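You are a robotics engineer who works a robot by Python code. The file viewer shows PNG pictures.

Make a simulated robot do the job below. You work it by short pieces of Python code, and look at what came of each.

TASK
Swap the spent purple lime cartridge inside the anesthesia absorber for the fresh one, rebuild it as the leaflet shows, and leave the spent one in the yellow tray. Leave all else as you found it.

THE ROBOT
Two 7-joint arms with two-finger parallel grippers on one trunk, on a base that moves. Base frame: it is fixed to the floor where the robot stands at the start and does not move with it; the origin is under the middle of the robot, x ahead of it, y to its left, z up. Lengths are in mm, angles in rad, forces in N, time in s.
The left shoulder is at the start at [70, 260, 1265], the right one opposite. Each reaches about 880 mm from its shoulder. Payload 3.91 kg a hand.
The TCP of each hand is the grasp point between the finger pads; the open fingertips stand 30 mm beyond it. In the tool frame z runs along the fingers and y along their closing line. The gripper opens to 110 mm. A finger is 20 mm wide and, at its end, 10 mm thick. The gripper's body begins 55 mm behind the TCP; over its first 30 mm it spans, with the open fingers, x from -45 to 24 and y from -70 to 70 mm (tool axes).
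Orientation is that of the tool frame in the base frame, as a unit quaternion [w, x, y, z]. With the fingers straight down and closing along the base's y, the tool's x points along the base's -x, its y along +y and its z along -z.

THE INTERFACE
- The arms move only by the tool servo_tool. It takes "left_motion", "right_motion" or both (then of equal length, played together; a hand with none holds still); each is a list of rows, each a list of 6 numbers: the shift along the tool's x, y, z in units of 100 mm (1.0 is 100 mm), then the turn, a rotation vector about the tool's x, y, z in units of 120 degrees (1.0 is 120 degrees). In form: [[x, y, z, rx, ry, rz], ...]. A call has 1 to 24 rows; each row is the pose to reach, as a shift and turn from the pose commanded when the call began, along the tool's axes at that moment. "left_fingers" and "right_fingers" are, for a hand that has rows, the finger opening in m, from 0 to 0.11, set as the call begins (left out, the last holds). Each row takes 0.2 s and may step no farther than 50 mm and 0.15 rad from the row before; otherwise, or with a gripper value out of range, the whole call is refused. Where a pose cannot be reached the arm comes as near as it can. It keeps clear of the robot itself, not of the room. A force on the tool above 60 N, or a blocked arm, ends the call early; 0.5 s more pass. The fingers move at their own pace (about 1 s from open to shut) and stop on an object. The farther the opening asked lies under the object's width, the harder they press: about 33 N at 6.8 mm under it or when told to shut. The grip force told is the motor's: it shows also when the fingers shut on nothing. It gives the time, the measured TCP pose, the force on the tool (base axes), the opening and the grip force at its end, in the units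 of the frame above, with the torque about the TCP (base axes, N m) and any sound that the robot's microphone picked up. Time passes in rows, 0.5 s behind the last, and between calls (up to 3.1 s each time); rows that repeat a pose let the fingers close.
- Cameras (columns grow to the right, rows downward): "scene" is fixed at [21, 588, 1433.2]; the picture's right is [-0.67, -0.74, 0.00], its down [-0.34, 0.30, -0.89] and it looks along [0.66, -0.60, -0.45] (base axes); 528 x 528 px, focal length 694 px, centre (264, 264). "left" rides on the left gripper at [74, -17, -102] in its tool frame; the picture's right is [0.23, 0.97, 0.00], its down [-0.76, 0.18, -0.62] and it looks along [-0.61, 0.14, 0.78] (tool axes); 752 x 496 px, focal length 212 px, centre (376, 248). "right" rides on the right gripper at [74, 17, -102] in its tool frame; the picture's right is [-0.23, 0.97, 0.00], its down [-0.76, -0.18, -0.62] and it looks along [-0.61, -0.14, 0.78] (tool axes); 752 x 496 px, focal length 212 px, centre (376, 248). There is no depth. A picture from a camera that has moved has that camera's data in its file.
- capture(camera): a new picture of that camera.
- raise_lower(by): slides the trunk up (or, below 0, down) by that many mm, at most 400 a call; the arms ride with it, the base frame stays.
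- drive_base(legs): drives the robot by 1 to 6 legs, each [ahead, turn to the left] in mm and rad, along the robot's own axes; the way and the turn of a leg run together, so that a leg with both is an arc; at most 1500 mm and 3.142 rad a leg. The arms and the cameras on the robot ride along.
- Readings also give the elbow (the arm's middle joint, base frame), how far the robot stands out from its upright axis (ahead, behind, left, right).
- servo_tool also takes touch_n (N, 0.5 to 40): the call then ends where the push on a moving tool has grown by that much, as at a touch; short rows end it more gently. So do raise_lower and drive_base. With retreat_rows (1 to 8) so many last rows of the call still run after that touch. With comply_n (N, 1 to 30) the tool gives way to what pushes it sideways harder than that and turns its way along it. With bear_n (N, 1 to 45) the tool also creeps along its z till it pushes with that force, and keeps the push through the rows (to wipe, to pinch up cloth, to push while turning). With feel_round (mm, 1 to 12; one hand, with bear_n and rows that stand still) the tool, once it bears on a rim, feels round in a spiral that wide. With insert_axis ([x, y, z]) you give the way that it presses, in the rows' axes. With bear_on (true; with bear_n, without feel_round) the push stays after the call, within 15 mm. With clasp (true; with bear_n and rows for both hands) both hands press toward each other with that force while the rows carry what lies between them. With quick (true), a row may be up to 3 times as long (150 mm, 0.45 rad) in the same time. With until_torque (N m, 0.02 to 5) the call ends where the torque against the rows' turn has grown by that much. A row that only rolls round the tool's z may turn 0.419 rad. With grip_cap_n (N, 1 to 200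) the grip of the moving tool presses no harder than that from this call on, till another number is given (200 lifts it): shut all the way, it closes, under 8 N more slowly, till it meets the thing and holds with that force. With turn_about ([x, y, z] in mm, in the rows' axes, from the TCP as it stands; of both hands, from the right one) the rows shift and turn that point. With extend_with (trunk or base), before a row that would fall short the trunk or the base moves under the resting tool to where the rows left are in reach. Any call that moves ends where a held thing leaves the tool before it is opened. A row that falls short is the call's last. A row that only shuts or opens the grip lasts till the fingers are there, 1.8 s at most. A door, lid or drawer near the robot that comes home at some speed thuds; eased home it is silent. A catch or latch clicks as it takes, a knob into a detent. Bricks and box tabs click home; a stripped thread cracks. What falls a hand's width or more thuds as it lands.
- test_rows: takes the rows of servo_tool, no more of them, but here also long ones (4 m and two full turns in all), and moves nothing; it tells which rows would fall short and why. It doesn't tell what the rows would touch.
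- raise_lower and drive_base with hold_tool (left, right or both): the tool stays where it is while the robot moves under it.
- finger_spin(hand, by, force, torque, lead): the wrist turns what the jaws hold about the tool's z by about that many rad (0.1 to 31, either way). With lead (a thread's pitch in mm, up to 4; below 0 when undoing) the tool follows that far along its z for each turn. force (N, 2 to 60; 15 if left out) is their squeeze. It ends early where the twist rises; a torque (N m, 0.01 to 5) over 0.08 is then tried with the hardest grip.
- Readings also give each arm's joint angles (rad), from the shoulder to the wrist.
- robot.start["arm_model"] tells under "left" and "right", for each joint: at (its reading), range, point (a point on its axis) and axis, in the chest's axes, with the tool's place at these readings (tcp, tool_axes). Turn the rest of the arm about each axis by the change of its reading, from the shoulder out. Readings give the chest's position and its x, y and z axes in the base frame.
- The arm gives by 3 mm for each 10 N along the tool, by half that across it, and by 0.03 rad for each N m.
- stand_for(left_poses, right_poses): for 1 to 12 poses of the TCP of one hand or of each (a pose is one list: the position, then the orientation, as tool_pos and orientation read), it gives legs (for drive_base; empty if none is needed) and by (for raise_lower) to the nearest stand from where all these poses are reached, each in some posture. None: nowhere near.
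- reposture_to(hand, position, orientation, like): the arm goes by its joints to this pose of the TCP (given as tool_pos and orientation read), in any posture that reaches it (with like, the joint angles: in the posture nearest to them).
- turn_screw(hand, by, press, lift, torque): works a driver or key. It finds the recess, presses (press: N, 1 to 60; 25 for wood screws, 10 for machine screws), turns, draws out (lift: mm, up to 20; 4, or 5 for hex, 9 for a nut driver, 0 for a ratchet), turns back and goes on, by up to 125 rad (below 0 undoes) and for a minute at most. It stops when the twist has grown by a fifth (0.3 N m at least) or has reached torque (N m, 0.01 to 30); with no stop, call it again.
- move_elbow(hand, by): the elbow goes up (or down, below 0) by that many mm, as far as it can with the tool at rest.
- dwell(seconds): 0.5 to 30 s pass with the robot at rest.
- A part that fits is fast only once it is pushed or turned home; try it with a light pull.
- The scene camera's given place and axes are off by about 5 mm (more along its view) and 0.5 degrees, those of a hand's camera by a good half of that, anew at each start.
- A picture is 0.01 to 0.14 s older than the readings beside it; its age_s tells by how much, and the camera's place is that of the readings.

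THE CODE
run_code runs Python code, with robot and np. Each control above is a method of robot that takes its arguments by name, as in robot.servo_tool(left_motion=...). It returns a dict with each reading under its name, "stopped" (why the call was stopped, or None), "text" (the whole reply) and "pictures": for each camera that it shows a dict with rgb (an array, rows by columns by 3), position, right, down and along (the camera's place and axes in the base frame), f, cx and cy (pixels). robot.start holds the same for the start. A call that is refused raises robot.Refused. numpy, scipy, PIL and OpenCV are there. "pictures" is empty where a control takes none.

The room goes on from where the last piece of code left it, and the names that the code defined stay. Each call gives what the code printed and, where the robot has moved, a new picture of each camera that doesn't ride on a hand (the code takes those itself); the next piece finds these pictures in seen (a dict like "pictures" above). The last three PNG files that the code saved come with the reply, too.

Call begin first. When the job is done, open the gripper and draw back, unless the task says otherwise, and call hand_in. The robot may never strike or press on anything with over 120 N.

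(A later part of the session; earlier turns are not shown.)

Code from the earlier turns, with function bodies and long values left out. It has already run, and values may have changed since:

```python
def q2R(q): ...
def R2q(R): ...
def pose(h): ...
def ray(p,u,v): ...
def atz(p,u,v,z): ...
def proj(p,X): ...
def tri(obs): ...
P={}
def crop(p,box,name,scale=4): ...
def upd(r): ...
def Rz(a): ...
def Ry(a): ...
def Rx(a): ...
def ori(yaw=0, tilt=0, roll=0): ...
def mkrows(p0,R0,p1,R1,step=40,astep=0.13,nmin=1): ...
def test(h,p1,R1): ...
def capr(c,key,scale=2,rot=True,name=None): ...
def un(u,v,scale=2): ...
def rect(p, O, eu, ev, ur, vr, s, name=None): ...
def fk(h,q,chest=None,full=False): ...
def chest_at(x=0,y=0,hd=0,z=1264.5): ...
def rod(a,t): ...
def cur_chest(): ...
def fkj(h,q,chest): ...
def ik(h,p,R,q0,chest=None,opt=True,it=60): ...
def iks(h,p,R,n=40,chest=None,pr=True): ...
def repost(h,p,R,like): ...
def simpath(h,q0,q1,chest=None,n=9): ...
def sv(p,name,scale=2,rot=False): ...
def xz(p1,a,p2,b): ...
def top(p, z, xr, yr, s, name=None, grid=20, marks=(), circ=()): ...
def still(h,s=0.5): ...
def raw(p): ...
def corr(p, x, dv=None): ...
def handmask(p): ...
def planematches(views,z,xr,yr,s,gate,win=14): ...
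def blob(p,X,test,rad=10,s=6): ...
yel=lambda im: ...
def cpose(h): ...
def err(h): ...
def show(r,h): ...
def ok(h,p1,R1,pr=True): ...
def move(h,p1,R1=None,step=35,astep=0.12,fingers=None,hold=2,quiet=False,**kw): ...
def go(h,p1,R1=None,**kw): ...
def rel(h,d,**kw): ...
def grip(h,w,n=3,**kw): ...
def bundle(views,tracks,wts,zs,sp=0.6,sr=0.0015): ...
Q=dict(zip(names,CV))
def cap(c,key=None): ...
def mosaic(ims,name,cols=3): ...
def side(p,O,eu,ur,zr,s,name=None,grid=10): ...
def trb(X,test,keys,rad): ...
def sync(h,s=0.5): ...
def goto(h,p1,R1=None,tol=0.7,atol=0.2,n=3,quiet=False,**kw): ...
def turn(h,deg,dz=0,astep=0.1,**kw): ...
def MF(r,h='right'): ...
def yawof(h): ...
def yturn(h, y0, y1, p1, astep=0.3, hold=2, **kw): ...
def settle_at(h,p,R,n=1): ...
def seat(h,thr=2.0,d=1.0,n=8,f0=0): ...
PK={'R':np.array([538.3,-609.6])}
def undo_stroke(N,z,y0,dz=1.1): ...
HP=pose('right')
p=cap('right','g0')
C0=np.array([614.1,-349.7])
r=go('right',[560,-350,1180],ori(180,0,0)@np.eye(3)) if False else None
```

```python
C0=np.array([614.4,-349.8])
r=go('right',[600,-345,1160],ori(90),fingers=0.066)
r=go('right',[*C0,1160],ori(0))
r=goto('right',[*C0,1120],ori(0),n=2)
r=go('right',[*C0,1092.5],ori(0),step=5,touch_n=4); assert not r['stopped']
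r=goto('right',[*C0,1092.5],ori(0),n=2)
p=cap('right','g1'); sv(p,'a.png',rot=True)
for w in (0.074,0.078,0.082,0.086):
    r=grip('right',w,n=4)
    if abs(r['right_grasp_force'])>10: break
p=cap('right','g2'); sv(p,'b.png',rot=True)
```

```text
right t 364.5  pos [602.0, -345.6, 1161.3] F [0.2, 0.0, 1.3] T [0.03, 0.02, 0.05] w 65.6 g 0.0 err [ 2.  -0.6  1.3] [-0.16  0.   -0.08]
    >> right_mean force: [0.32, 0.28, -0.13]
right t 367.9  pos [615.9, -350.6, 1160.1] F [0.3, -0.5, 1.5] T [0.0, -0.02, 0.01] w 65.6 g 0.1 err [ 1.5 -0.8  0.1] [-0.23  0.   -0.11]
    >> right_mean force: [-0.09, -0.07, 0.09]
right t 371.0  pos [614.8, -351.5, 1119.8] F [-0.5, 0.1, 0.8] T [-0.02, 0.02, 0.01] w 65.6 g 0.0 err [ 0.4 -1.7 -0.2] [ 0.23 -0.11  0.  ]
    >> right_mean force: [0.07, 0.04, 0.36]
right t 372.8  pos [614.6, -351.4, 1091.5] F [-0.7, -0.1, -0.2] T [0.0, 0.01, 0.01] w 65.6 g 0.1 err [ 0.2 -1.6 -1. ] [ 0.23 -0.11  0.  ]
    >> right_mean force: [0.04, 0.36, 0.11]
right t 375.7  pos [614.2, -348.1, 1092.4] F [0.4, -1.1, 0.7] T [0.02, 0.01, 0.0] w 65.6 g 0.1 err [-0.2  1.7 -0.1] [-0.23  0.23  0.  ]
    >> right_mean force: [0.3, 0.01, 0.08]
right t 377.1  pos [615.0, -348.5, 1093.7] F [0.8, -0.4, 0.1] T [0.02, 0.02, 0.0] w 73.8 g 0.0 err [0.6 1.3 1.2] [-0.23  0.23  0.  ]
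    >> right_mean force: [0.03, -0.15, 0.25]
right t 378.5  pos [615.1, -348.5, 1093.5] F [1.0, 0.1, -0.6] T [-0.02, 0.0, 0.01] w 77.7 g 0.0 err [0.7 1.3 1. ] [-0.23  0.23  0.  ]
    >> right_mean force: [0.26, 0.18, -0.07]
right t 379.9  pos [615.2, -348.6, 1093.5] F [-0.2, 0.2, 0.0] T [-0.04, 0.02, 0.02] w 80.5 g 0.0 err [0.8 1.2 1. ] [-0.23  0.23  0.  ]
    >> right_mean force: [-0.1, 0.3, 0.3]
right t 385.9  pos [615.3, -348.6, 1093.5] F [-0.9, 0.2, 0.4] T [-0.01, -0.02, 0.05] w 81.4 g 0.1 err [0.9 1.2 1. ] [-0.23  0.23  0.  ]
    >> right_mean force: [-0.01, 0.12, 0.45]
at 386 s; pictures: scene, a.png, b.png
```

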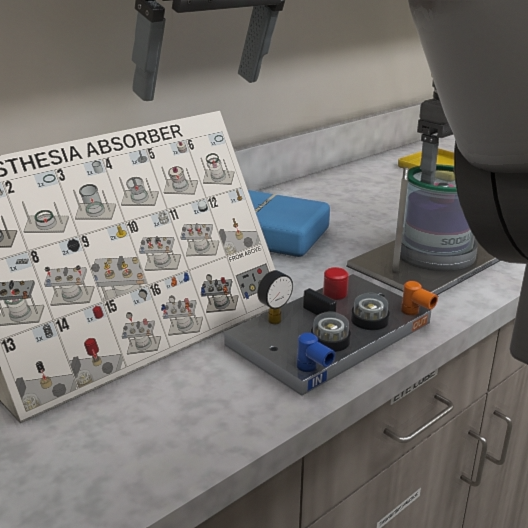

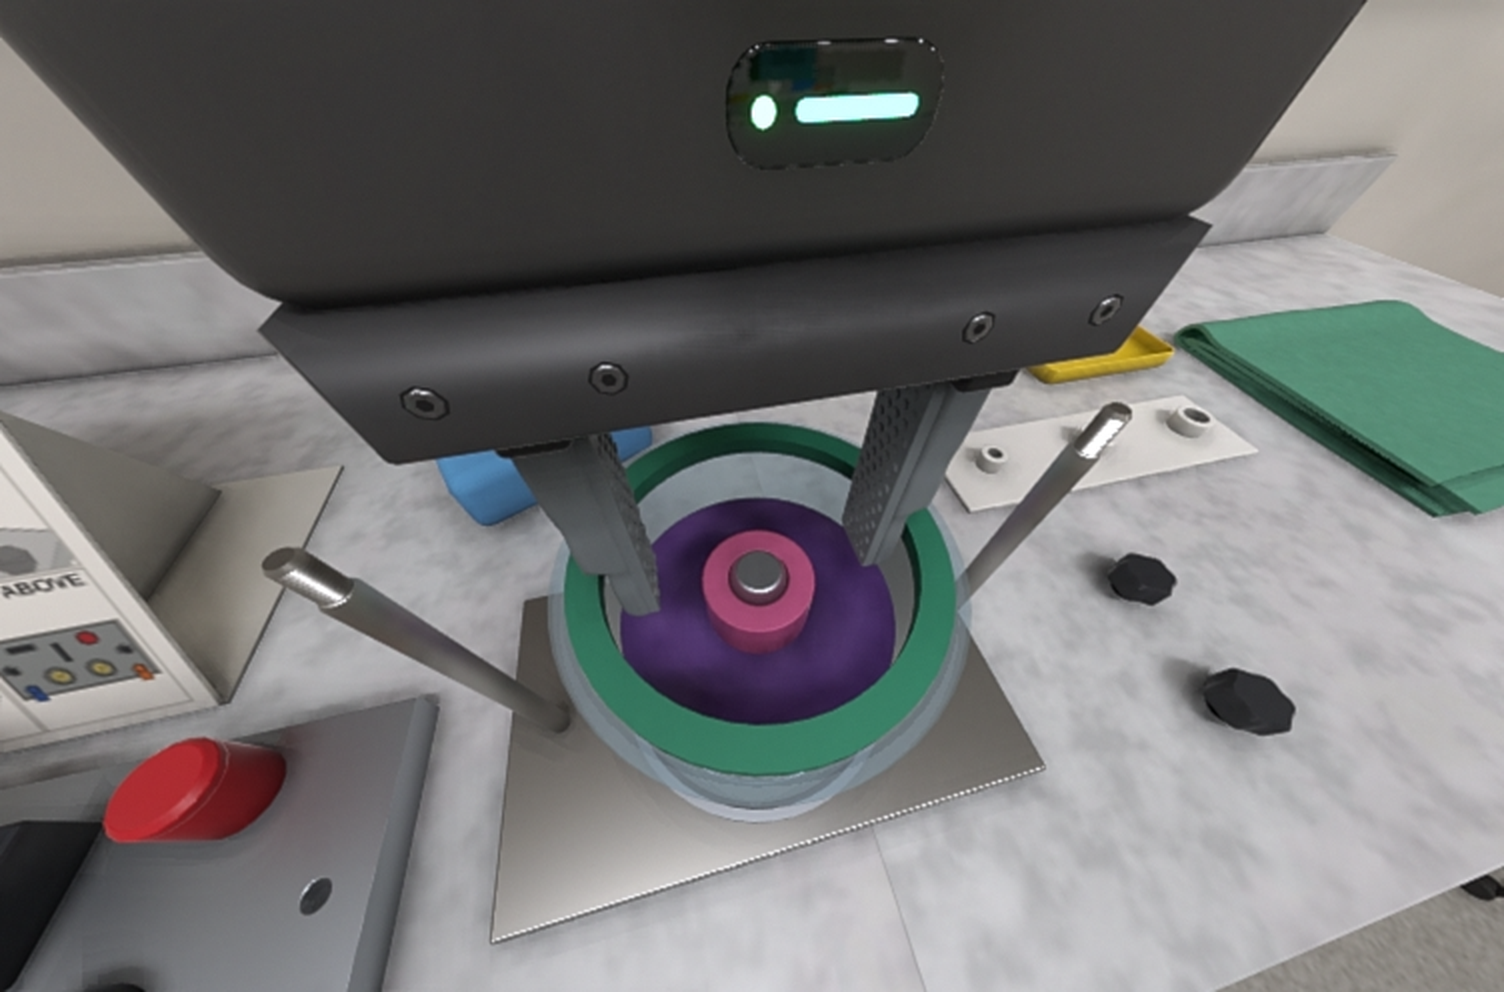

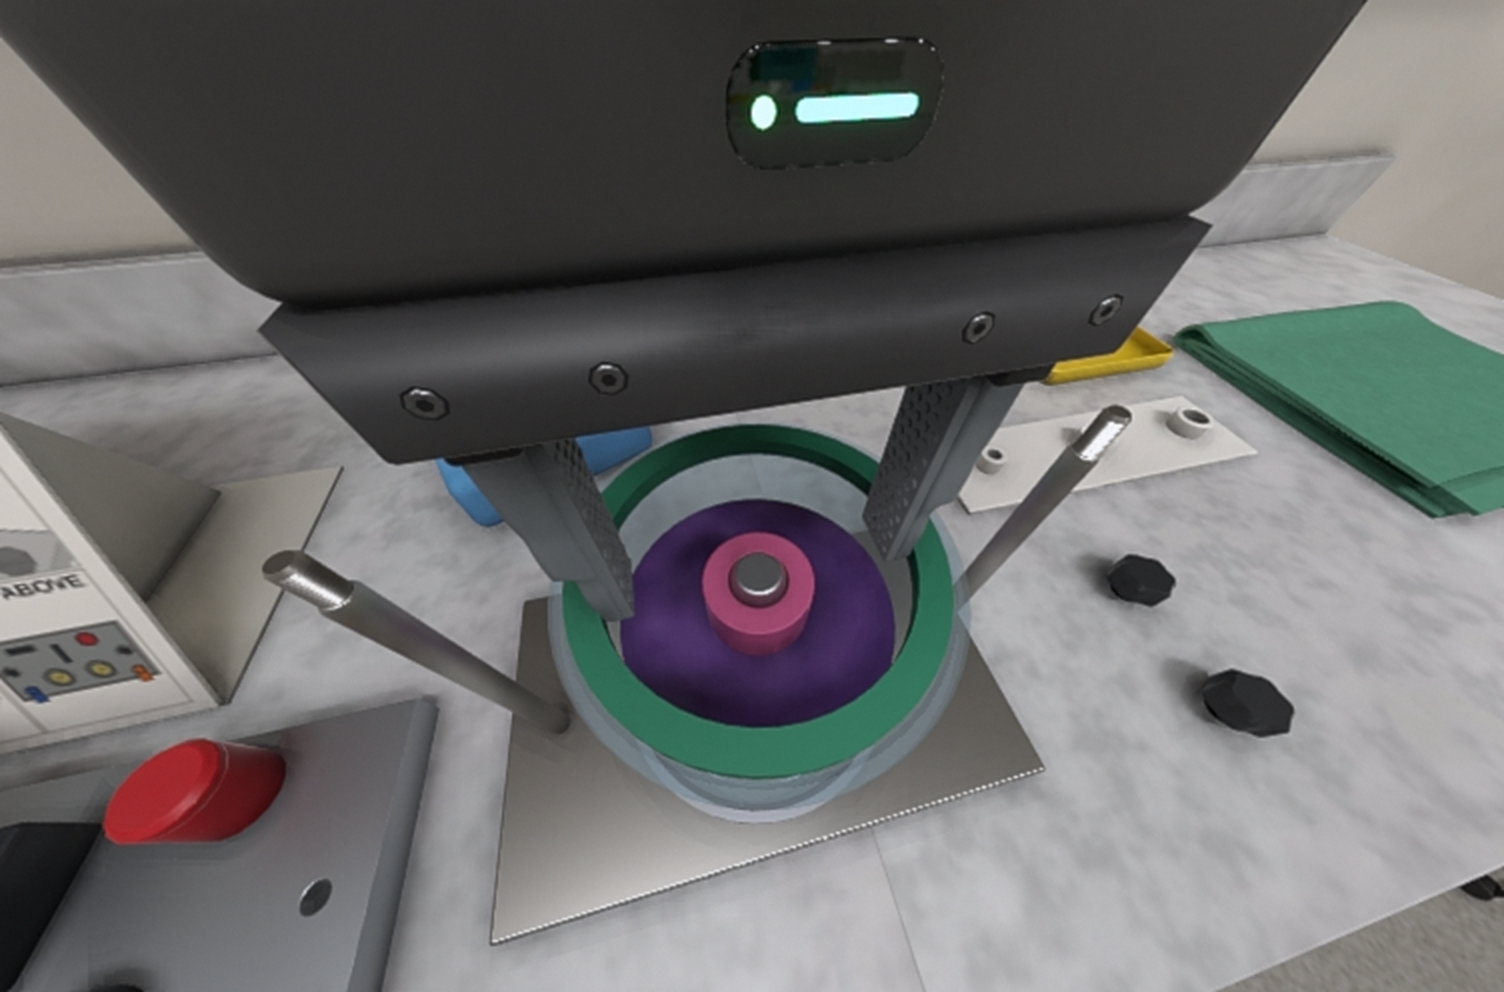

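```python
GG=pose('right')
r=rel('right',[0,0,15],step=2,touch_n=6)
p=cap('right','g3'); sv(p,'b.png',rot=True)
```

```text
right t 388.1  pos [614.5, -349.3, 1106.8] F [-0.4, -0.2, 0.1] T [0.04, -0.03, 0.01] w 81.4 g 0.0 err [ 0.1  0.5 -0.7] [-0.23  0.23  0.  ]
    >> right_mean force: [0.06, -0.23, -0.49]
at 388 s; pictures: scene, b.png
```

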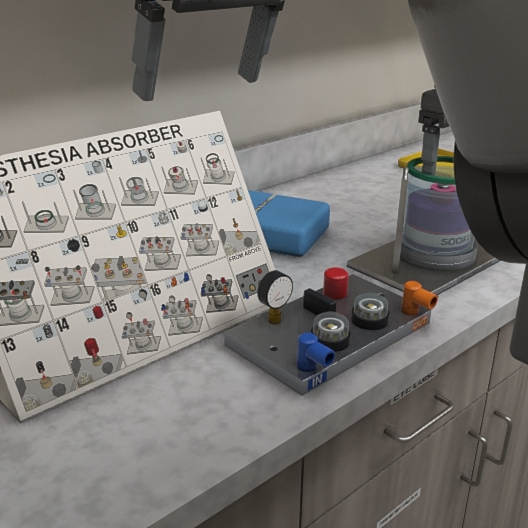

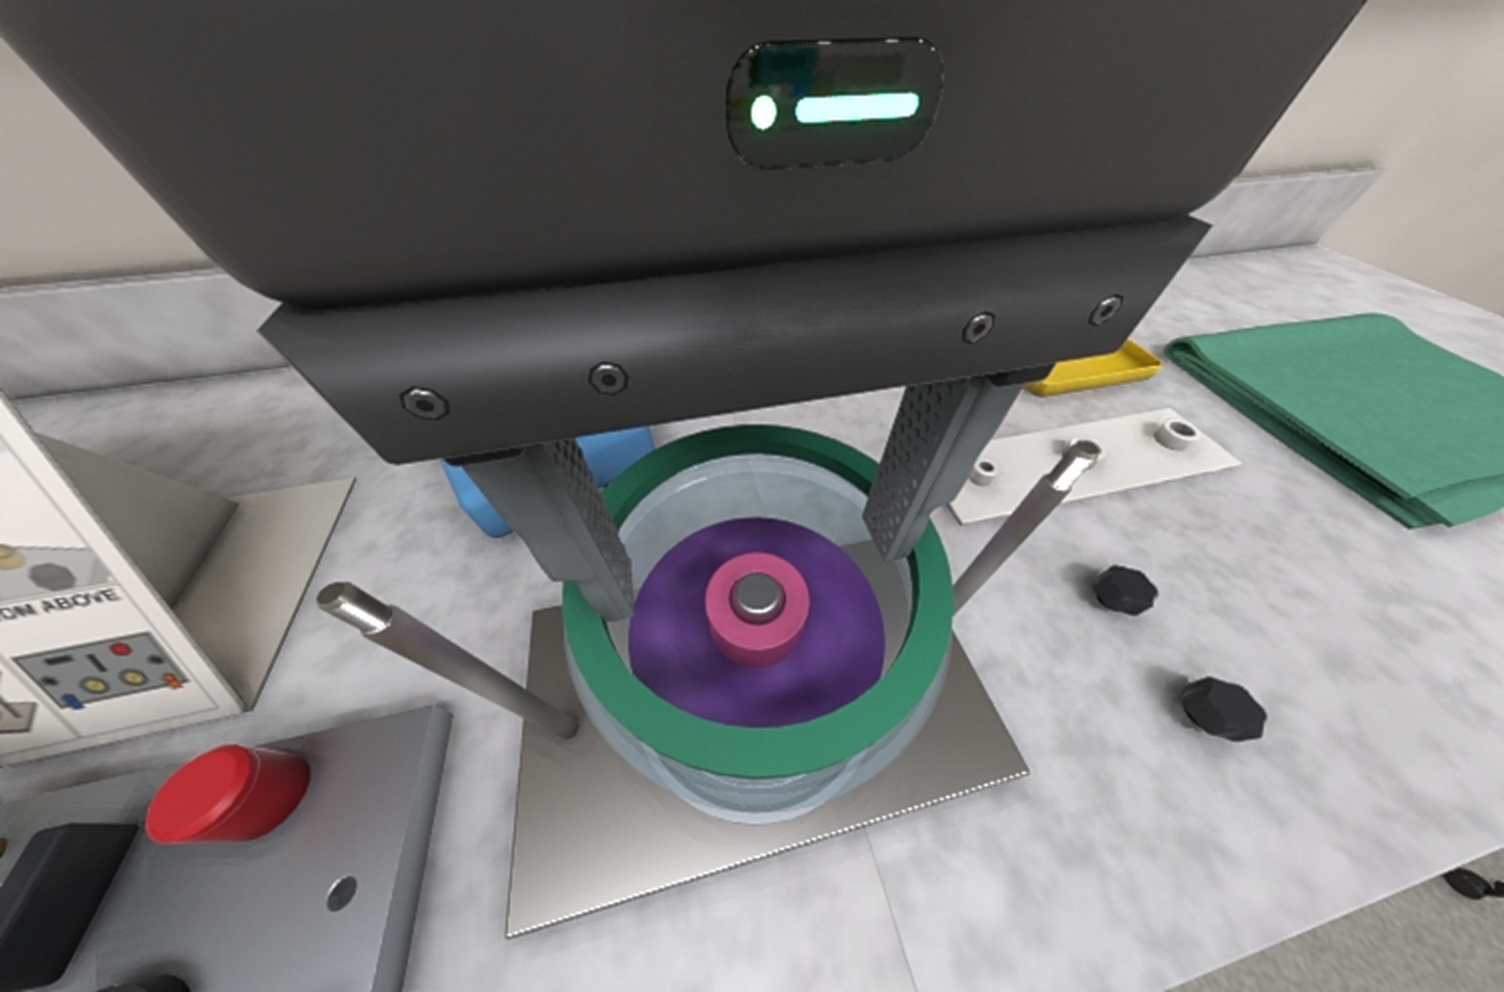

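```python
r=rel('right',[0,0,65],step=12)
r=go('right',[540,-725,1170],ori(0),step=22)
print(ok('right',[540,-725,948],ori(0)))
r=go('right',[540,-725,975],ori(0),step=22)
print(r['right_joint angles'],r['chest position'])
p=cap('right','g4'); sv(p,'b.png',rot=True)
```

```text
right t 390.0  pos [612.7, -348.9, 1172.1] F [0.1, 0.3, -0.2] T [0.0, 0.02, 0.0] w 81.4 g 0.0 err [-1.7  0.9 -0.4] [-0.23  0.23  0.  ]
    >> right_mean force: [-0.11, -0.13, -0.37]
right t 394.3  pos [543.7, -722.4, 1172.5] F [1.1, -0.8, -0.2] T [-0.01, -0.02, -0.01] w 81.4 g 0.0 err [3.7 2.6 2.5] [-0.23  0.23  0.11]
    >> right_mean force: [0.09, -0.66, -0.32]
True
right t 396.7  pos [540.6, -725.8, 975.2] F [-0.8, -0.2, -0.7] T [-0.03, -0.01, 0.01] w 81.4 g 0.0 err [ 0.6 -0.8  0.2] [-0.23  0.23  0.  ]
    >> right_mean force: [0.21, 0.03, -0.54]
[1.559, 1.033, -2.243, 0.717, -1.08, 0.487, 1.381] [79.3, 0.9, 1338.7]
at 397 s; pictures: scene, b.png
```

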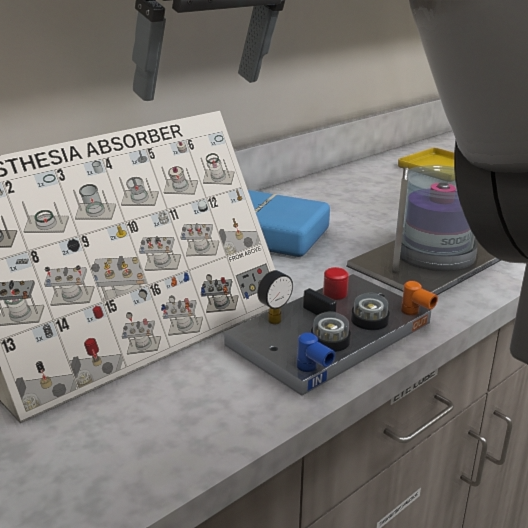

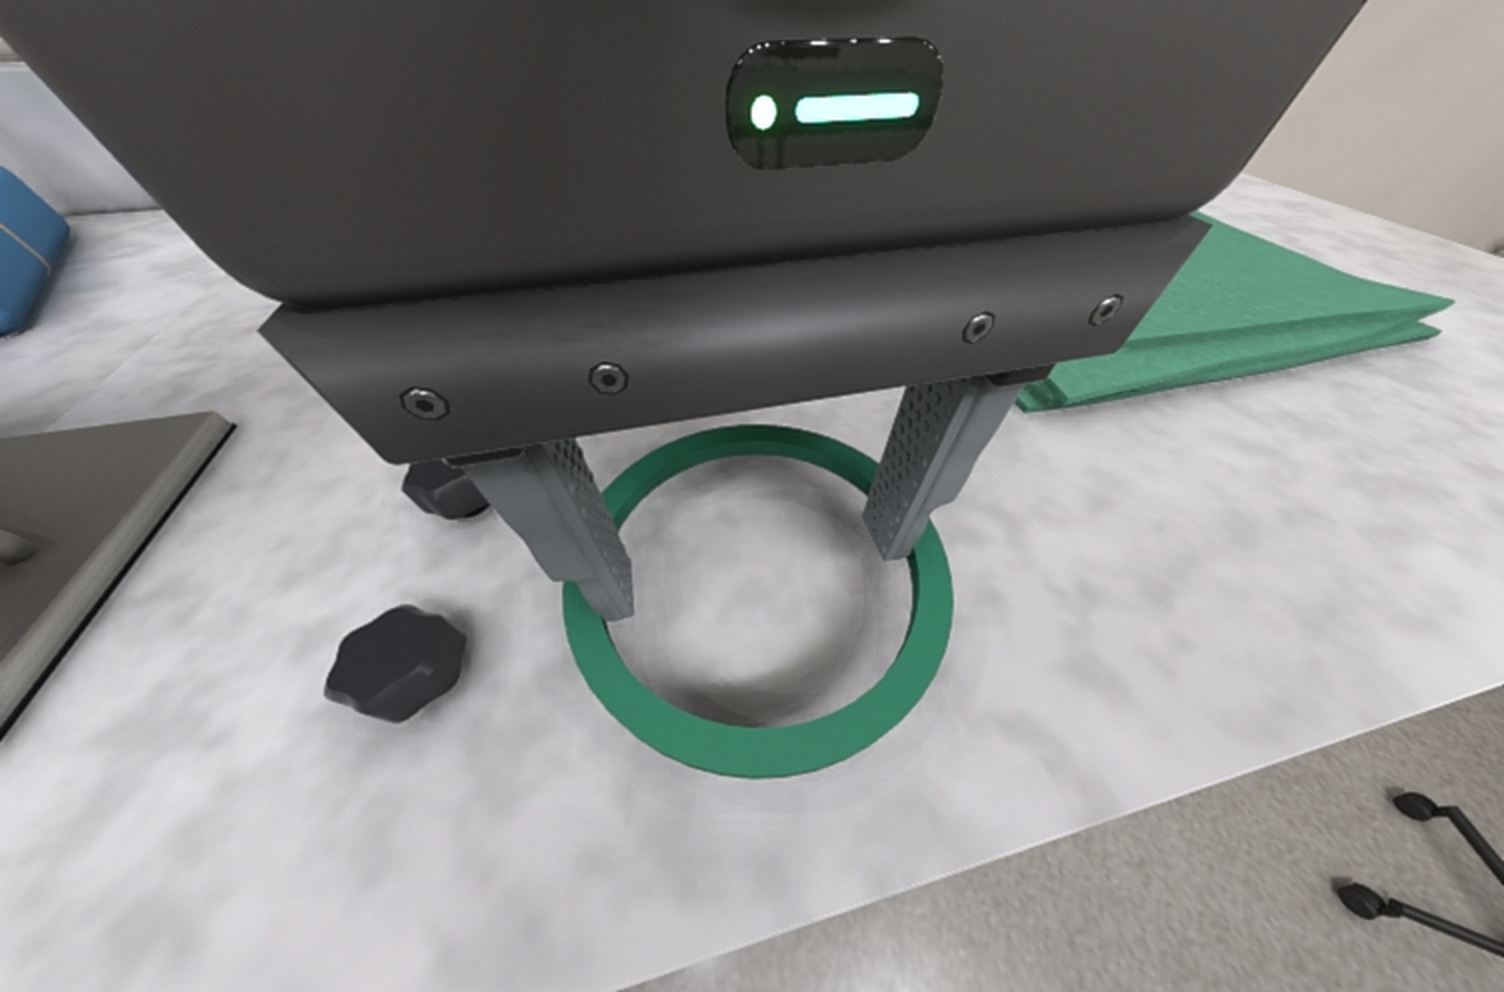

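```python
r=move('right',[540,-725,946],ori(0),step=1.5,touch_n=3)
r=rel('right',[0,0,-0.7],hold=3)
GP=pose('right'); print(GP)
r=grip('right',0.066,n=4)
p=cap('right','g5')
r=rel('right',[0,0,40],step=8)
still('right'); p=cap('right','g6'); top(p,930,(460,620),(-805,-645),5,'b.png',grid=20,circ=[(540,-725,61),(540,-725,51)]);
```

```text
right t 401.2 STOP: stopped in row 20 (right hand): the force on the tool changed by as much as was asked; the commanded pose now  pos [541.3, -725.3, 950.8] F [0.2, 0.2, 0.4] T [0.01, -0.04, 0.0] w 81.4 g 0.1 
right t 402.6  pos [541.4, -723.9, 952.0] F [0.3, 0.3, 0.2] T [0.02, -0.03, -0.01] w 81.4 g 0.0 err [0.5 0.9 1.9] [0. 0. 0.]
    >> right_mean force: [0.21, 0.22, 0.72]
(array([ 541.4, -723.9,  952. ]), array([[-1.   , -0.   , -0.004],
       [ 0.   ,  1.   , -0.004],
       [ 0.004, -0.004, -1.   ]]))
right t 404.4  pos [540.9, -724.2, 951.9] F [0.2, 0.3, 0.1] T [0.03, 0.03, 0.02] w 65.4 g 0.5 err [0.  0.6 1.8] [0. 0. 0.]
    >> right_mean force: [0.06, 0.46, 0.91]
right t 406.1  pos [542.0, -723.9, 989.6] F [-0.1, -0.7, -1.1] T [0.0, -0.05, 0.0] w 65.4 g 0.1 err [ 1.1  0.9 -0.5] [-0.11 -0.    0.  ]
    >> right_mean force: [-0.1, -0.3, 0.1]
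at 407 s; pictures: scene, b.png
```

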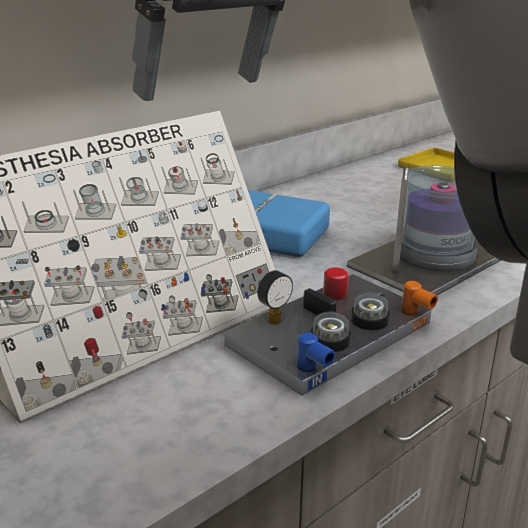

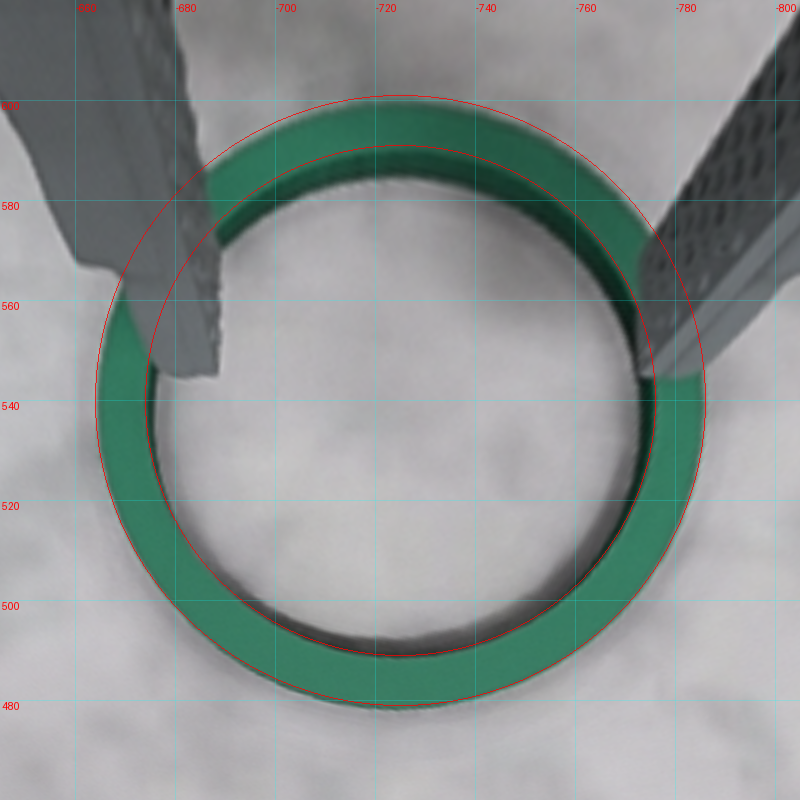

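```python
PK['G']=np.array([539.3,-725.0])
h2=lambda u,v:((u+0.5)/2-0.5,(v+0.5)/2-0.5)
for uv in [(88,207),(284,197),(455,468),(317,476),(290,365)]: print('mayo base',atz(Q['n5'],*h2(*uv),25).round(0))
print('mayo tray corner',tri([(Q['h0'],*h2(1447,710)),(Q['h1'],*h2(1472,733)),(Q['g0'],*h2(1490,692)),(Q['n5'],*h2(295,763))]))
for uv in [(1425,280),(1285,340),(1372,348)]: print('chair',atz(Q['g0'],*h2(*uv),50).round(0))
for uv in [(290,795),(355,757),(410,725)]: print('cyl',atz(Q['d5'],*un(*uv),0).round(0))
mosaic([top(Q[k],930,(660,1100),(-950,-500),1.6,grid=50) for k in ('d4','d5','d1','n8')],'a.png',2)
top(Q['n5'],0,(-1200,500),(-1900,500),0.45,'b.png',grid=200);
```

```text
mayo base [-987. -396.   25.]
mayo base [-499. -404.   25.]
mayo base [ -482. -1196.    25.]
mayo base [ -996. -1202.    25.]
mayo base [-789. -801.   25.]
mayo tray corner (array([ 113.831, -905.354, 1072.987]), [[-17.6, 2.5], [-3.9, 16.9], [5.3, -5.2], [22.9, -2.3]])
chair [  -39. -2004.    50.]
chair [ -131. -1730.    50.]
chair [ -217. -1986.    50.]
cyl [-156.  877.    0.]
cyl [ -3. 875.   0.]
cyl [143. 873.   0.]
at 407 s; pictures: a.png, b.png
```

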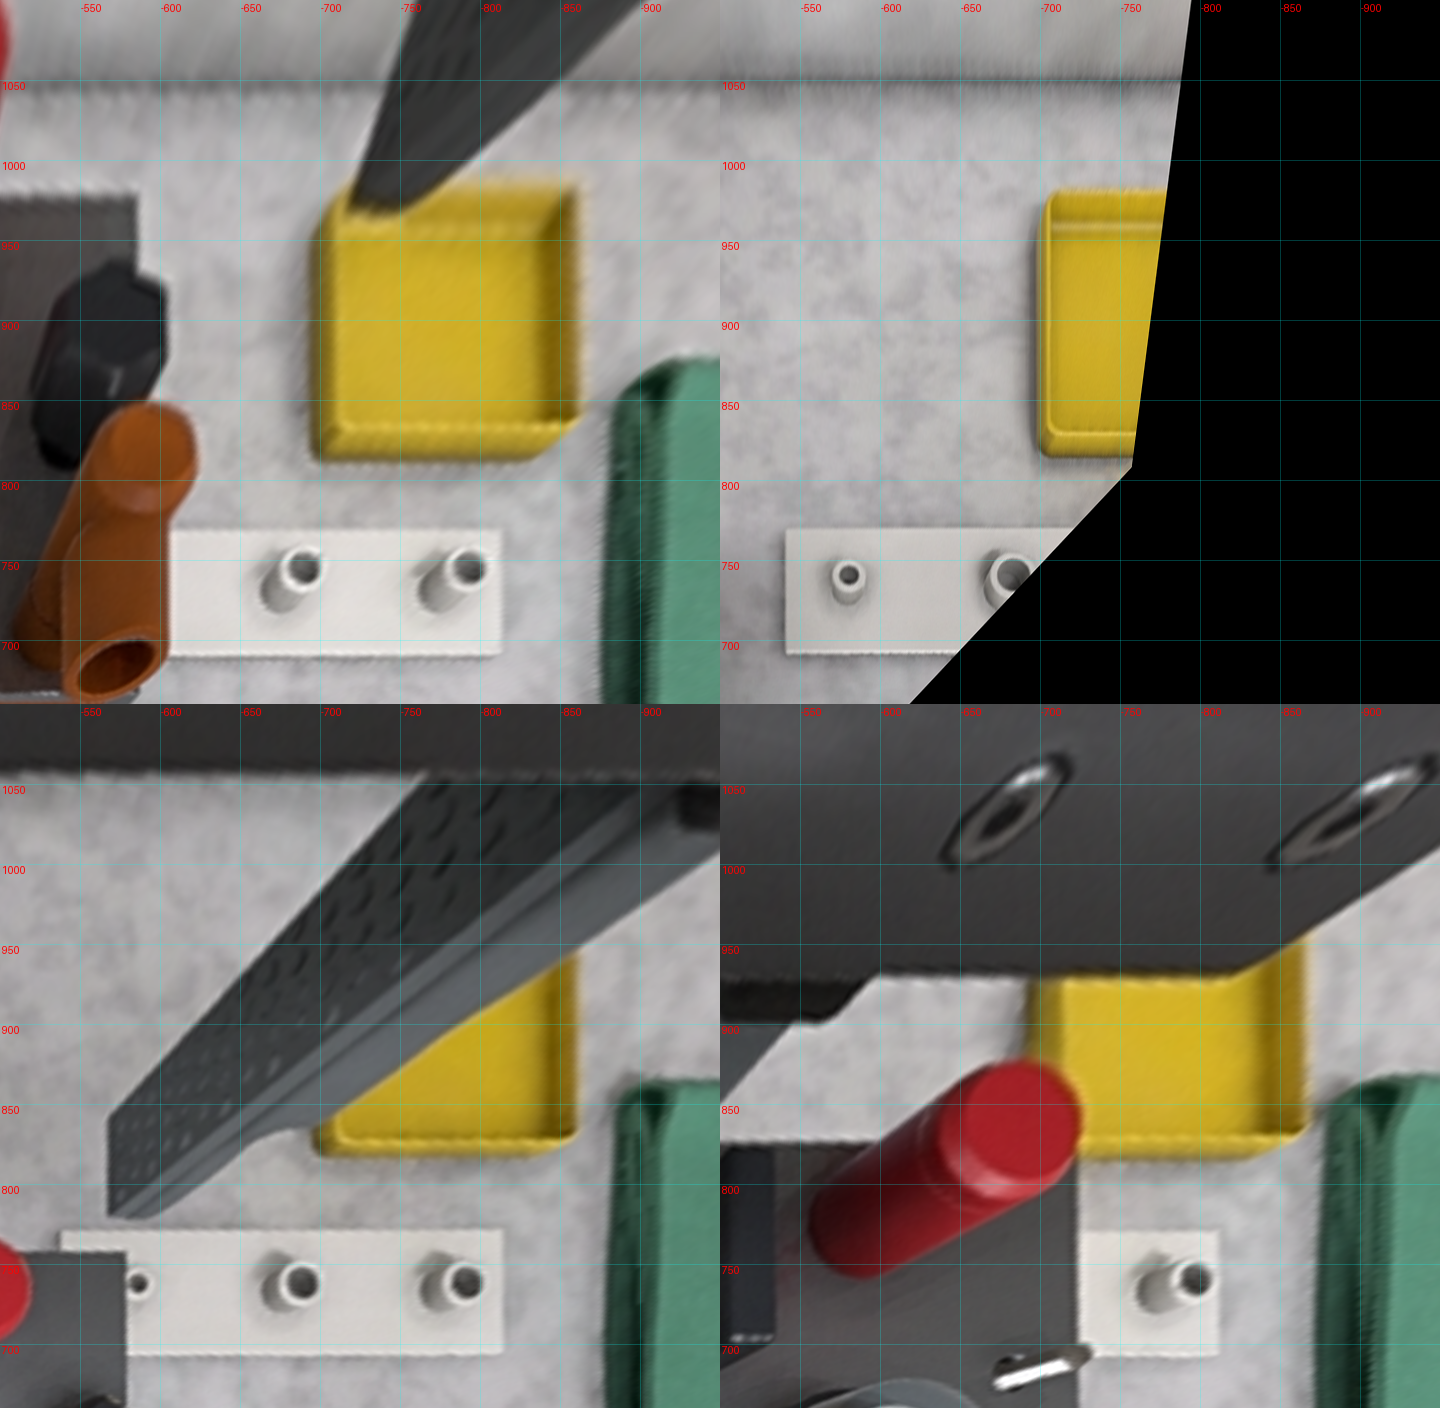

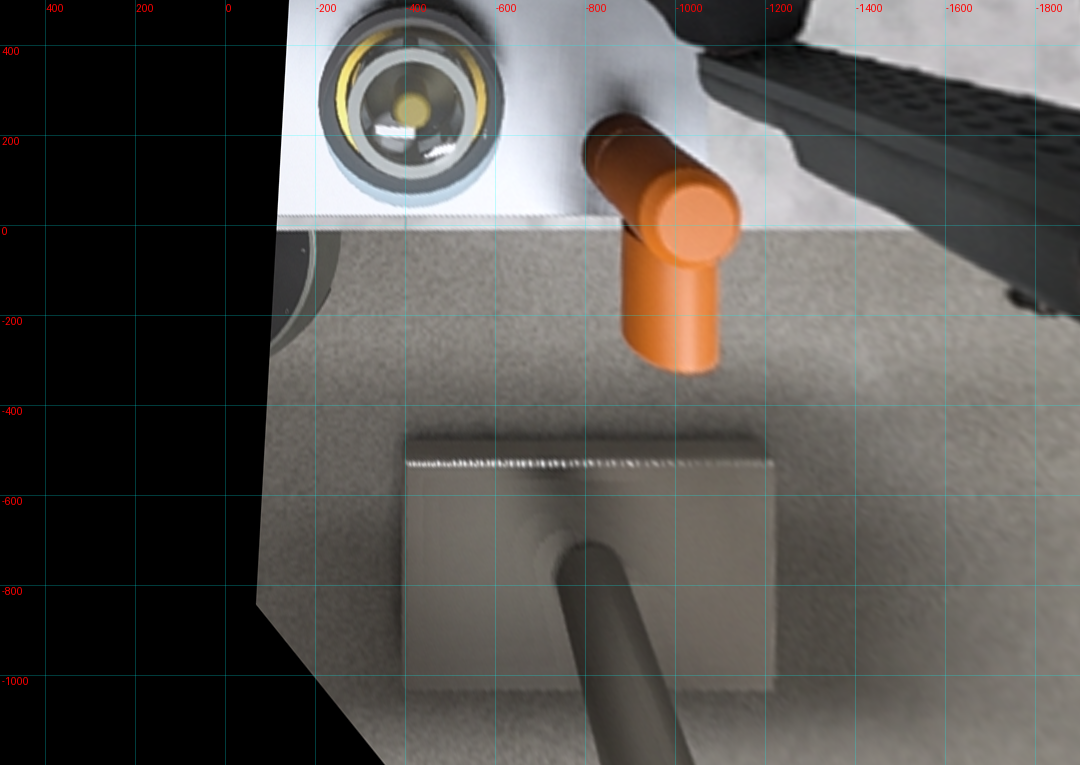

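```python
r=go('right',[540,-650,1200],ori(0))
r=yturn('right',0,210,cpose('right')[0],astep=0.3)
Rb=ori(210,15)
if ok('right',[500,-650,1250],Rb):
    r=go('right',[500,-650,1250],Rb); still('right'); p=cap('right','b0'); sv(p,'a.png',rot=True)
if ok('right',[500,-400,1250],ori(220,20)):
    r=go('right',[500,-400,1250],ori(220,20)); still('right'); p=cap('right','b1'); sv(p,'b.png',rot=True)
```

```text
right t 408.9  pos [540.0, -651.3, 1198.3] F [0.4, 0.3, -0.3] T [-0.01, -0.02, 0.01] w 65.4 g 0.1 err [ 0.  -1.3 -1.7] [ 0.11 -0.23 -0.  ]
    >> right_mean force: [-0.34, 0.1, 0.24]
right t 412.3  pos [540.7, -651.1, 1198.2] F [-0.6, 0.6, 0.5] T [-0.01, -0.04, 0.04] w 65.4 g 0.2 err [ 0.7 -1.1 -1.8] [ 0.28 -0.16  0.02]
    >> right_mean force: [-0.12, 0.22, -0.52]
NOT OK [ 500 -650 1250] right hand would fall short: row 1, 2, 3 (row 1: joint 3, 5 at its end (1 is at the shoulder); short by 24.0 mm and 0.087 rad; another posture of the arm reaches the last pose; with extend_with the robot looks for a place from which the rows are in reach)
NOT OK [ 500 -400 1250] right hand would fall short: row 1, 2, 3, 4, 5, 6, 7 (row 1: joint 3, 5 at its end (1 is at the shoulder); short by 37.0 mm and 0.052 rad; another posture of the arm reaches the last pose; with extend_with the robot looks for a place from which the rows are in reach)
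at 412 s; pictures: scene
```

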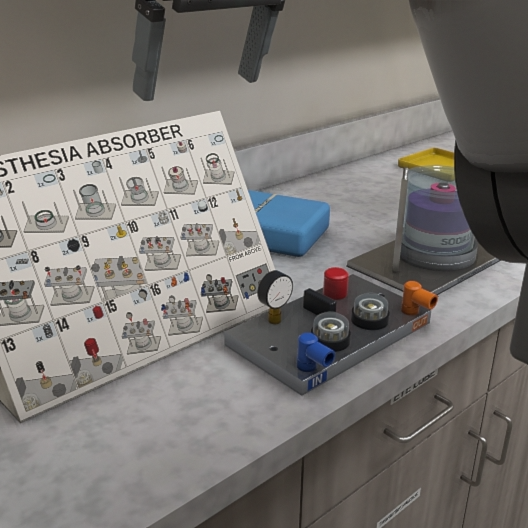

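```python
r=yturn('right',210,260,cpose('right')[0],astep=0.3); still('right'); p=cap('right','b0'); sv(p,'a.png')
r=go('right',[520,-200,1200],ori(260)); still('right'); p=cap('right','b1'); sv(p,'b.png')
```

```text
right t 413.5  pos [540.5, -651.0, 1198.4] F [-0.6, 0.3, -0.2] T [-0.01, -0.01, 0.04] w 65.4 g 0.0 err [ 0.5 -1.  -1.6] [-0.18 -0.15  0.18]
    >> right_mean force: [-0.17, 0.14, -0.29]
right t 417.4  pos [520.4, -199.4, 1199.5] F [-0.3, 0.8, 1.1] T [-0.01, 0.01, 0.03] w 65.4 g 0.1 err [ 0.4  0.6 -0.5] [-0.19 -0.31  0.02]
    >> right_mean force: [0.09, 0.27, -0.11]
at 418 s; pictures: scene, a.png, b.png
```

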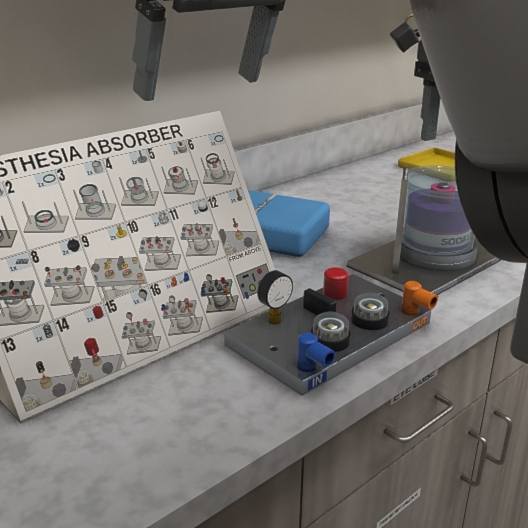

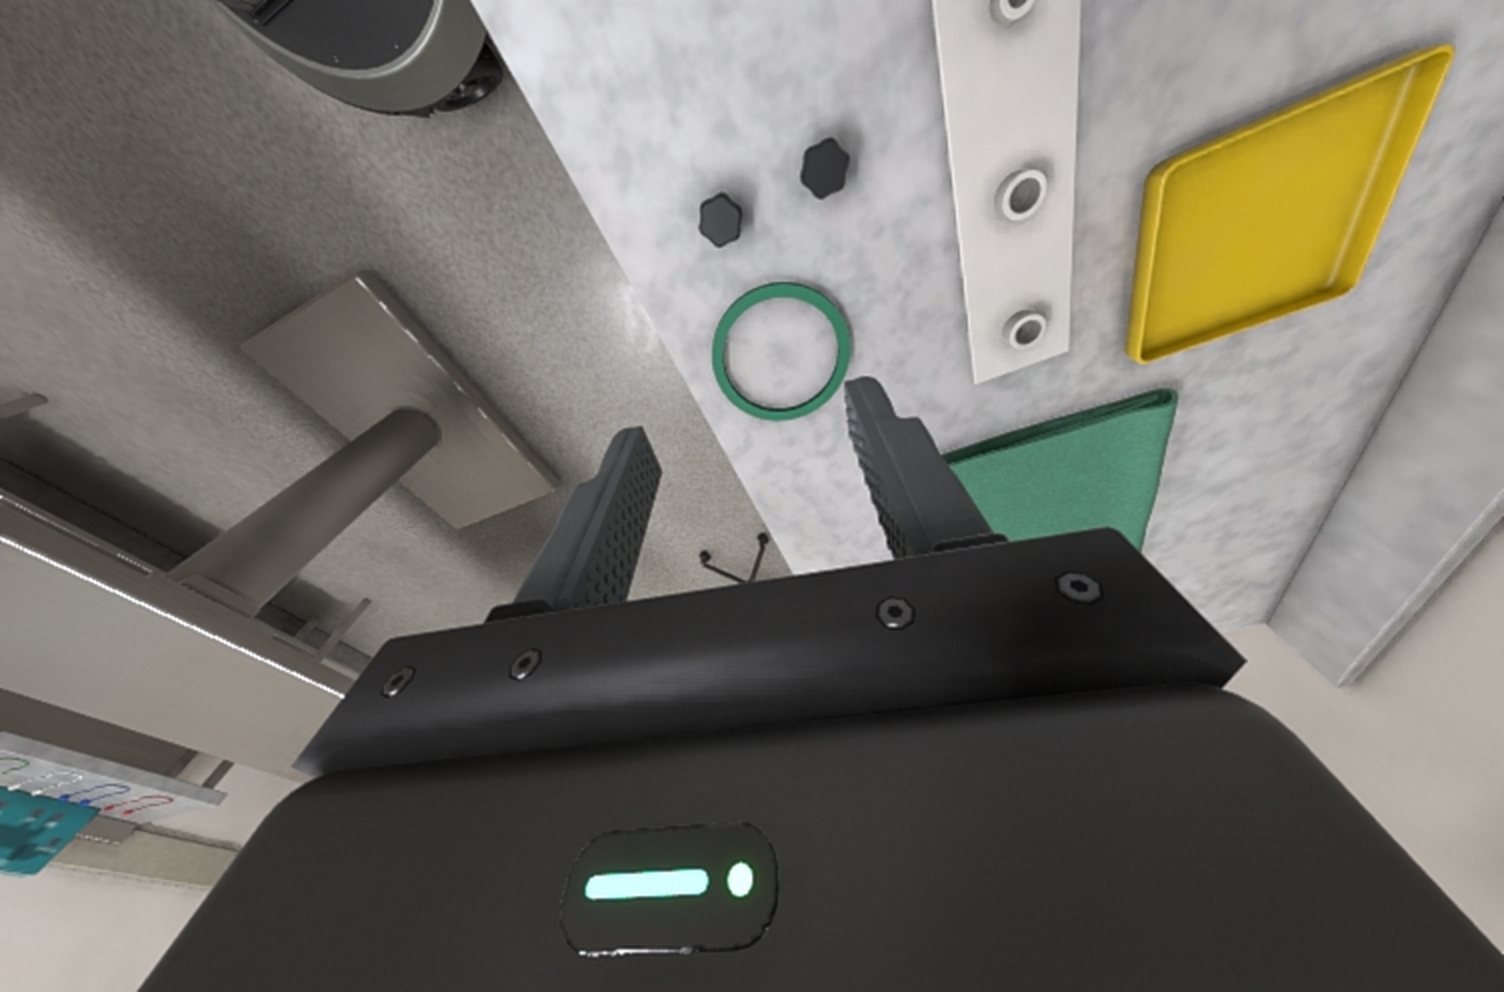

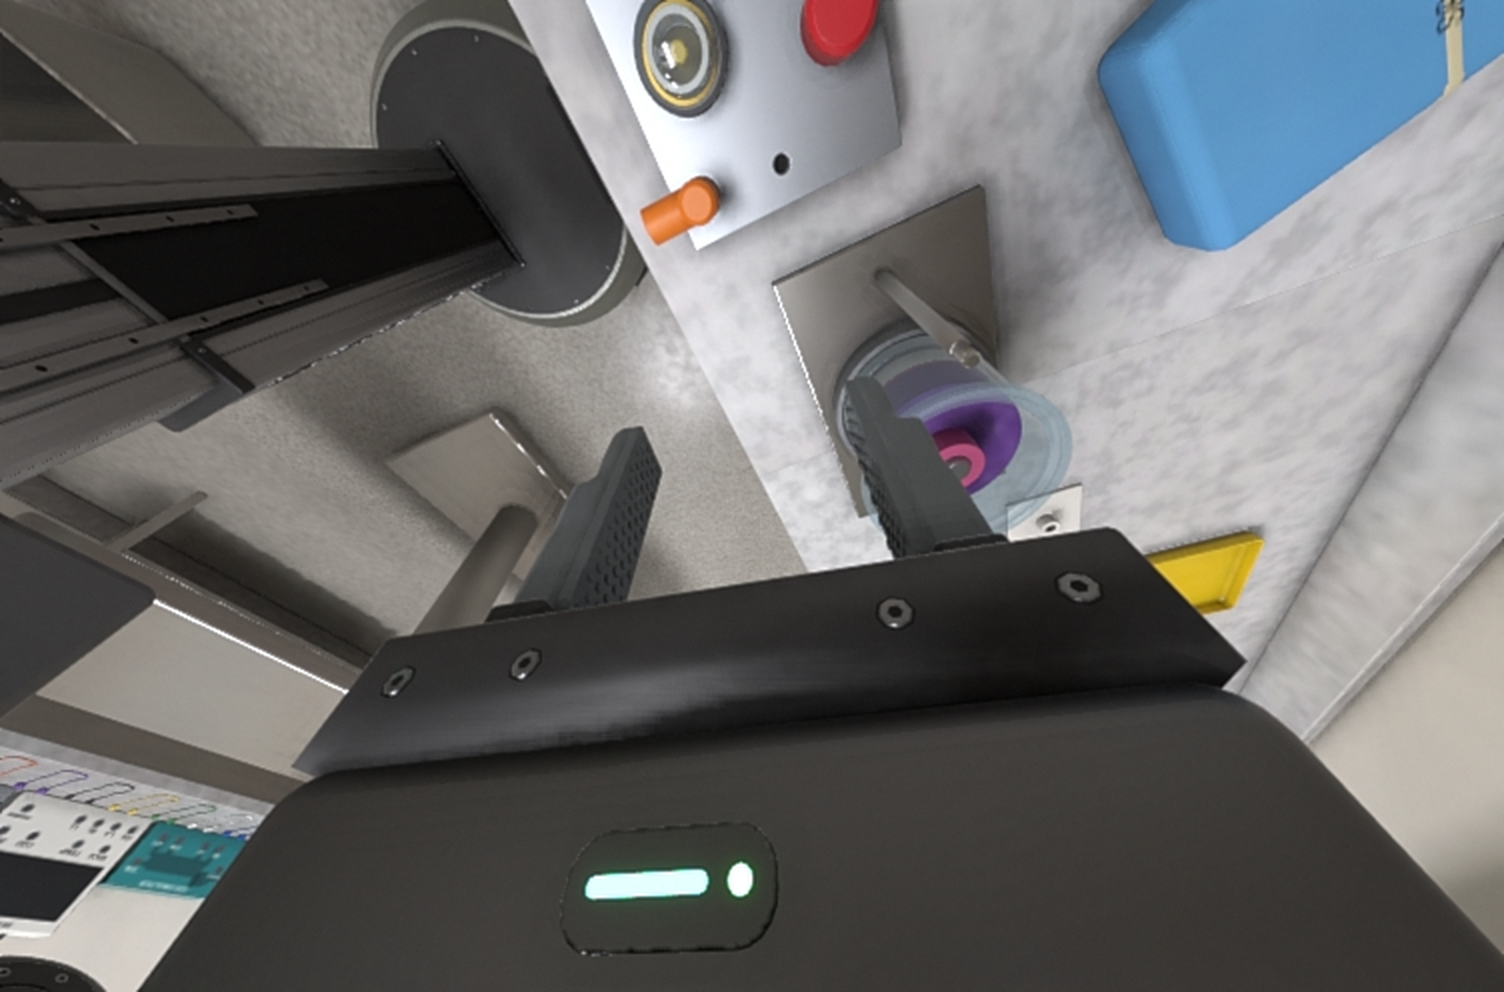

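```python
for k,uv in (('b0',(150,605)),('b0',(100,555)),('b0',(40,400)),('b1',(200,495)),('b1',(250,645))):
    print(k,uv,[atz(Q[k],*h2(*uv),z).round(0) for z in (700,800,900)])
print('arm rest',tri([(Q['b0'],*h2(45,400)),(Q['b1'],*h2(205,495))]))
top(Q['b0'],934,(780,1000),(-900,-660),3,'a.png',grid=20,circ=[(894,-774,54.5)])
q0=[1.9,0.87,-2.22,1.5,-1.19,0.23,2.2]
def chk(h,pts,ch,q0,Rf):
    q=q0; out=[]
    for pp in pts:
        q,e,mg=ik(h,np.array(pp,float),Rf,q,ch); Pn=fkj(h,q,ch)[3]; print('   ',pp,q.round(2),'e %.1f mg %.2f'%(e,mg),'elbow',Pn[3].round(0))
for b in ((85,-620,25),(85,-650,35),(85,-700,45),(85,-620,45)):
    print(b); chk('right',[(620,-680,1200),(894,-774,1090),(894,-774,1020)],chest_at(b[0],b[1],b[2],1300),q0,ori(b[2]))
print('relay right'); chk('right',[(560,170,1200),(560,170,1020)],chest_at(80,0,0,1340),q0,ori(120))
print('left'); chk('left',[(690,480,1150),(690,480,1020),(560,170,1150),(560,170,1020)],chest_at(80,0,0,1340),[2.0,0.5,-2.2,1.6,-1.2,0.4,-1],ori(180))
for b in ((80,150,60),(80,250,60),(80,300,45),(80,450,30)):
    print(b); chk('right',[(690,480,1180),(690,480,1020)],chest_at(b[0],b[1],b[2],1300),q0,ori(b[2]+30))
```

```text
b0 (150, 605) [array([-972., -773.,  700.]), array([-713., -741.,  800.]), array([-454., -710.,  900.])]
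b0 (100, 555) [array([-869., -642.,  700.]), array([-627., -632.,  800.]), array([-386., -623.,  900.])]
b0 (40, 400) [array([-524., -426.,  700.]), array([-340., -453.,  800.]), array([-157., -479.,  900.])]
b1 (200, 495) [array([-540., -179.,  700.]), array([-357., -172.,  800.]), array([-175., -164.,  900.])]
b1 (250, 645) [array([-968., -512.,  700.]), array([-715., -449.,  800.]), array([-461., -386.,  900.])]
arm rest (array([-1818.291,  -240.591,   -12.273]), [[-0.1, 0.0], [0.0, 0.0]])
(85, -620, 25)
    (620, -680, 1200) [ 2.37  0.64 -2.17  2.06 -1.21  0.5   2.9 ] e 0.0 mg 0.11 elbow [ 558. -913. 1515.]
    (894, -774, 1090) [ 1.75  0.35 -2.57  0.41 -1.29  0.92  1.68] e 3.5 mg 0.00 elbow [ 632. -778. 1340.]
    (894, -774, 1020) [ 1.66  0.39 -2.52  0.49 -1.12  0.83  1.83] e 0.0 mg 0.05 elbow [ 636. -790. 1308.]
(85, -650, 35)
    (620, -680, 1200) [ 2.46  0.79 -2.24  2.19 -1.25  0.49  2.84] e 0.0 mg 0.16 elbow [ 593. -920. 1508.]
    (894, -774, 1090) [ 1.92  0.72 -2.35  0.86 -1.31  0.55  1.68] e 0.0 mg 0.15 elbow [ 661. -849. 1381.]
    (894, -774, 1020) [ 1.76  0.75 -2.25  0.85 -1.23  0.46  1.71] e 0.0 mg 0.24 elbow [ 668. -852. 1336.]
(85, -700, 45)
    (620, -680, 1200) [ 2.54  0.9  -2.28  2.27 -1.3   0.49  2.79] e 0.0 mg 0.16 elbow [ 630. -922. 1498.]
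    (894, -774, 1090) [ 2.03  0.96 -2.34  1.07 -1.35  0.41  1.63] e 0.0 mg 0.11 elbow [ 684. -890. 1385.]
    (894, -774, 1020) [ 1.84  0.99 -2.23  1.07 -1.25  0.33  1.65] e 0.0 mg 0.21 elbow [ 691. -891. 1342.]
(85, -620, 45)
    (620, -680, 1200) [ 2.75  1.12 -2.38  2.38 -1.47  0.52  2.66] e 0.0 mg 0.00 elbow [ 616. -923. 1463.]
    (894, -774, 1090) [ 2.11  1.11 -2.37  1.07 -1.41  0.35  1.47] e 0.0 mg 0.06 elbow [ 673. -865. 1377.]
    (894, -774, 1020) [ 1.88  1.14 -2.23  1.07 -1.29  0.29  1.5 ] e 0.0 mg 0.17 elbow [ 679. -866. 1336.]
relay right
    (560, 170, 1200) [ 2.09 -0.4  -1.96  1.07 -1.19  0.7   1.08] e 47.6 mg 0.00 elbow [ 448.  -86. 1497.]
    (560, 170, 1020) [ 1.5  -0.4  -1.7   0.83 -1.44  0.02  0.81] e 57.6 mg 0.00 elbow [ 485.  -84. 1313.]
left
    (690, 480, 1150) [ 1.99  0.65 -2.33  1.08 -1.28  0.52 -1.19] e 0.0 mg 0.18 elbow [ 447.  471. 1449.]
    (690, 480, 1020) [ 1.69  0.68 -2.18  1.02 -1.16  0.35 -1.19] e 0.0 mg 0.31 elbow [ 460.  478. 1360.]
    (560, 170, 1150) [ 2.11  0.37 -2.13  1.99 -1.06  0.32 -0.  ] e 0.0 mg 0.41 elbow [ 469.  371. 1512.]
    (560, 170, 1020) [ 1.78  0.36 -2.13  1.91 -1.06  0.04 -0.07] e 0.0 mg 0.41 elbow [ 509.  369. 1401.]
(80, 150, 60)
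    (690, 480, 1180) [ 2.19  0.54 -2.33  1.4  -1.26  0.58  1.8 ] e 0.0 mg 0.21 elbow [ 635.  241. 1478.]
    (690, 480, 1020) [ 1.84  0.62 -2.19  1.41 -1.15  0.28  1.84] e 0.0 mg 0.32 elbow [ 670.  255. 1368.]
(80, 250, 60)
    (690, 480, 1180) [ 2.34  0.8  -2.35  1.76 -1.3   0.47  1.87] e 0.0 mg 0.16 elbow [ 669.  240. 1480.]
    (690, 480, 1020) [ 1.91  0.88 -2.19  1.76 -1.18  0.14  1.89] e 0.0 mg 0.28 elbow [ 705.  259. 1370.]
(80, 300, 45)
    (690, 480, 1180) [ 2.23  0.52 -2.28  1.63 -1.2   0.54  2.05] e 0.0 mg 0.27 elbow [ 630.  245. 1493.]
    (690, 480, 1020) [ 1.86  0.58 -2.17  1.63 -1.12  0.22  2.07] e 0.0 mg 0.34 elbow [ 672.  261. 1378.]
(80, 450, 30)
    (690, 480, 1180) [ 2.24  0.51 -2.25  1.72 -1.18  0.53  2.16] e 0.0 mg 0.29 elbow [ 594.  259. 1498.]
    (690, 480, 1020) [ 1.87  0.56 -2.16  1.71 -1.11  0.19  2.17] e 0.0 mg 0.36 elbow [ 641.  268. 1381.]
at 418 s; pictures: a.png
```

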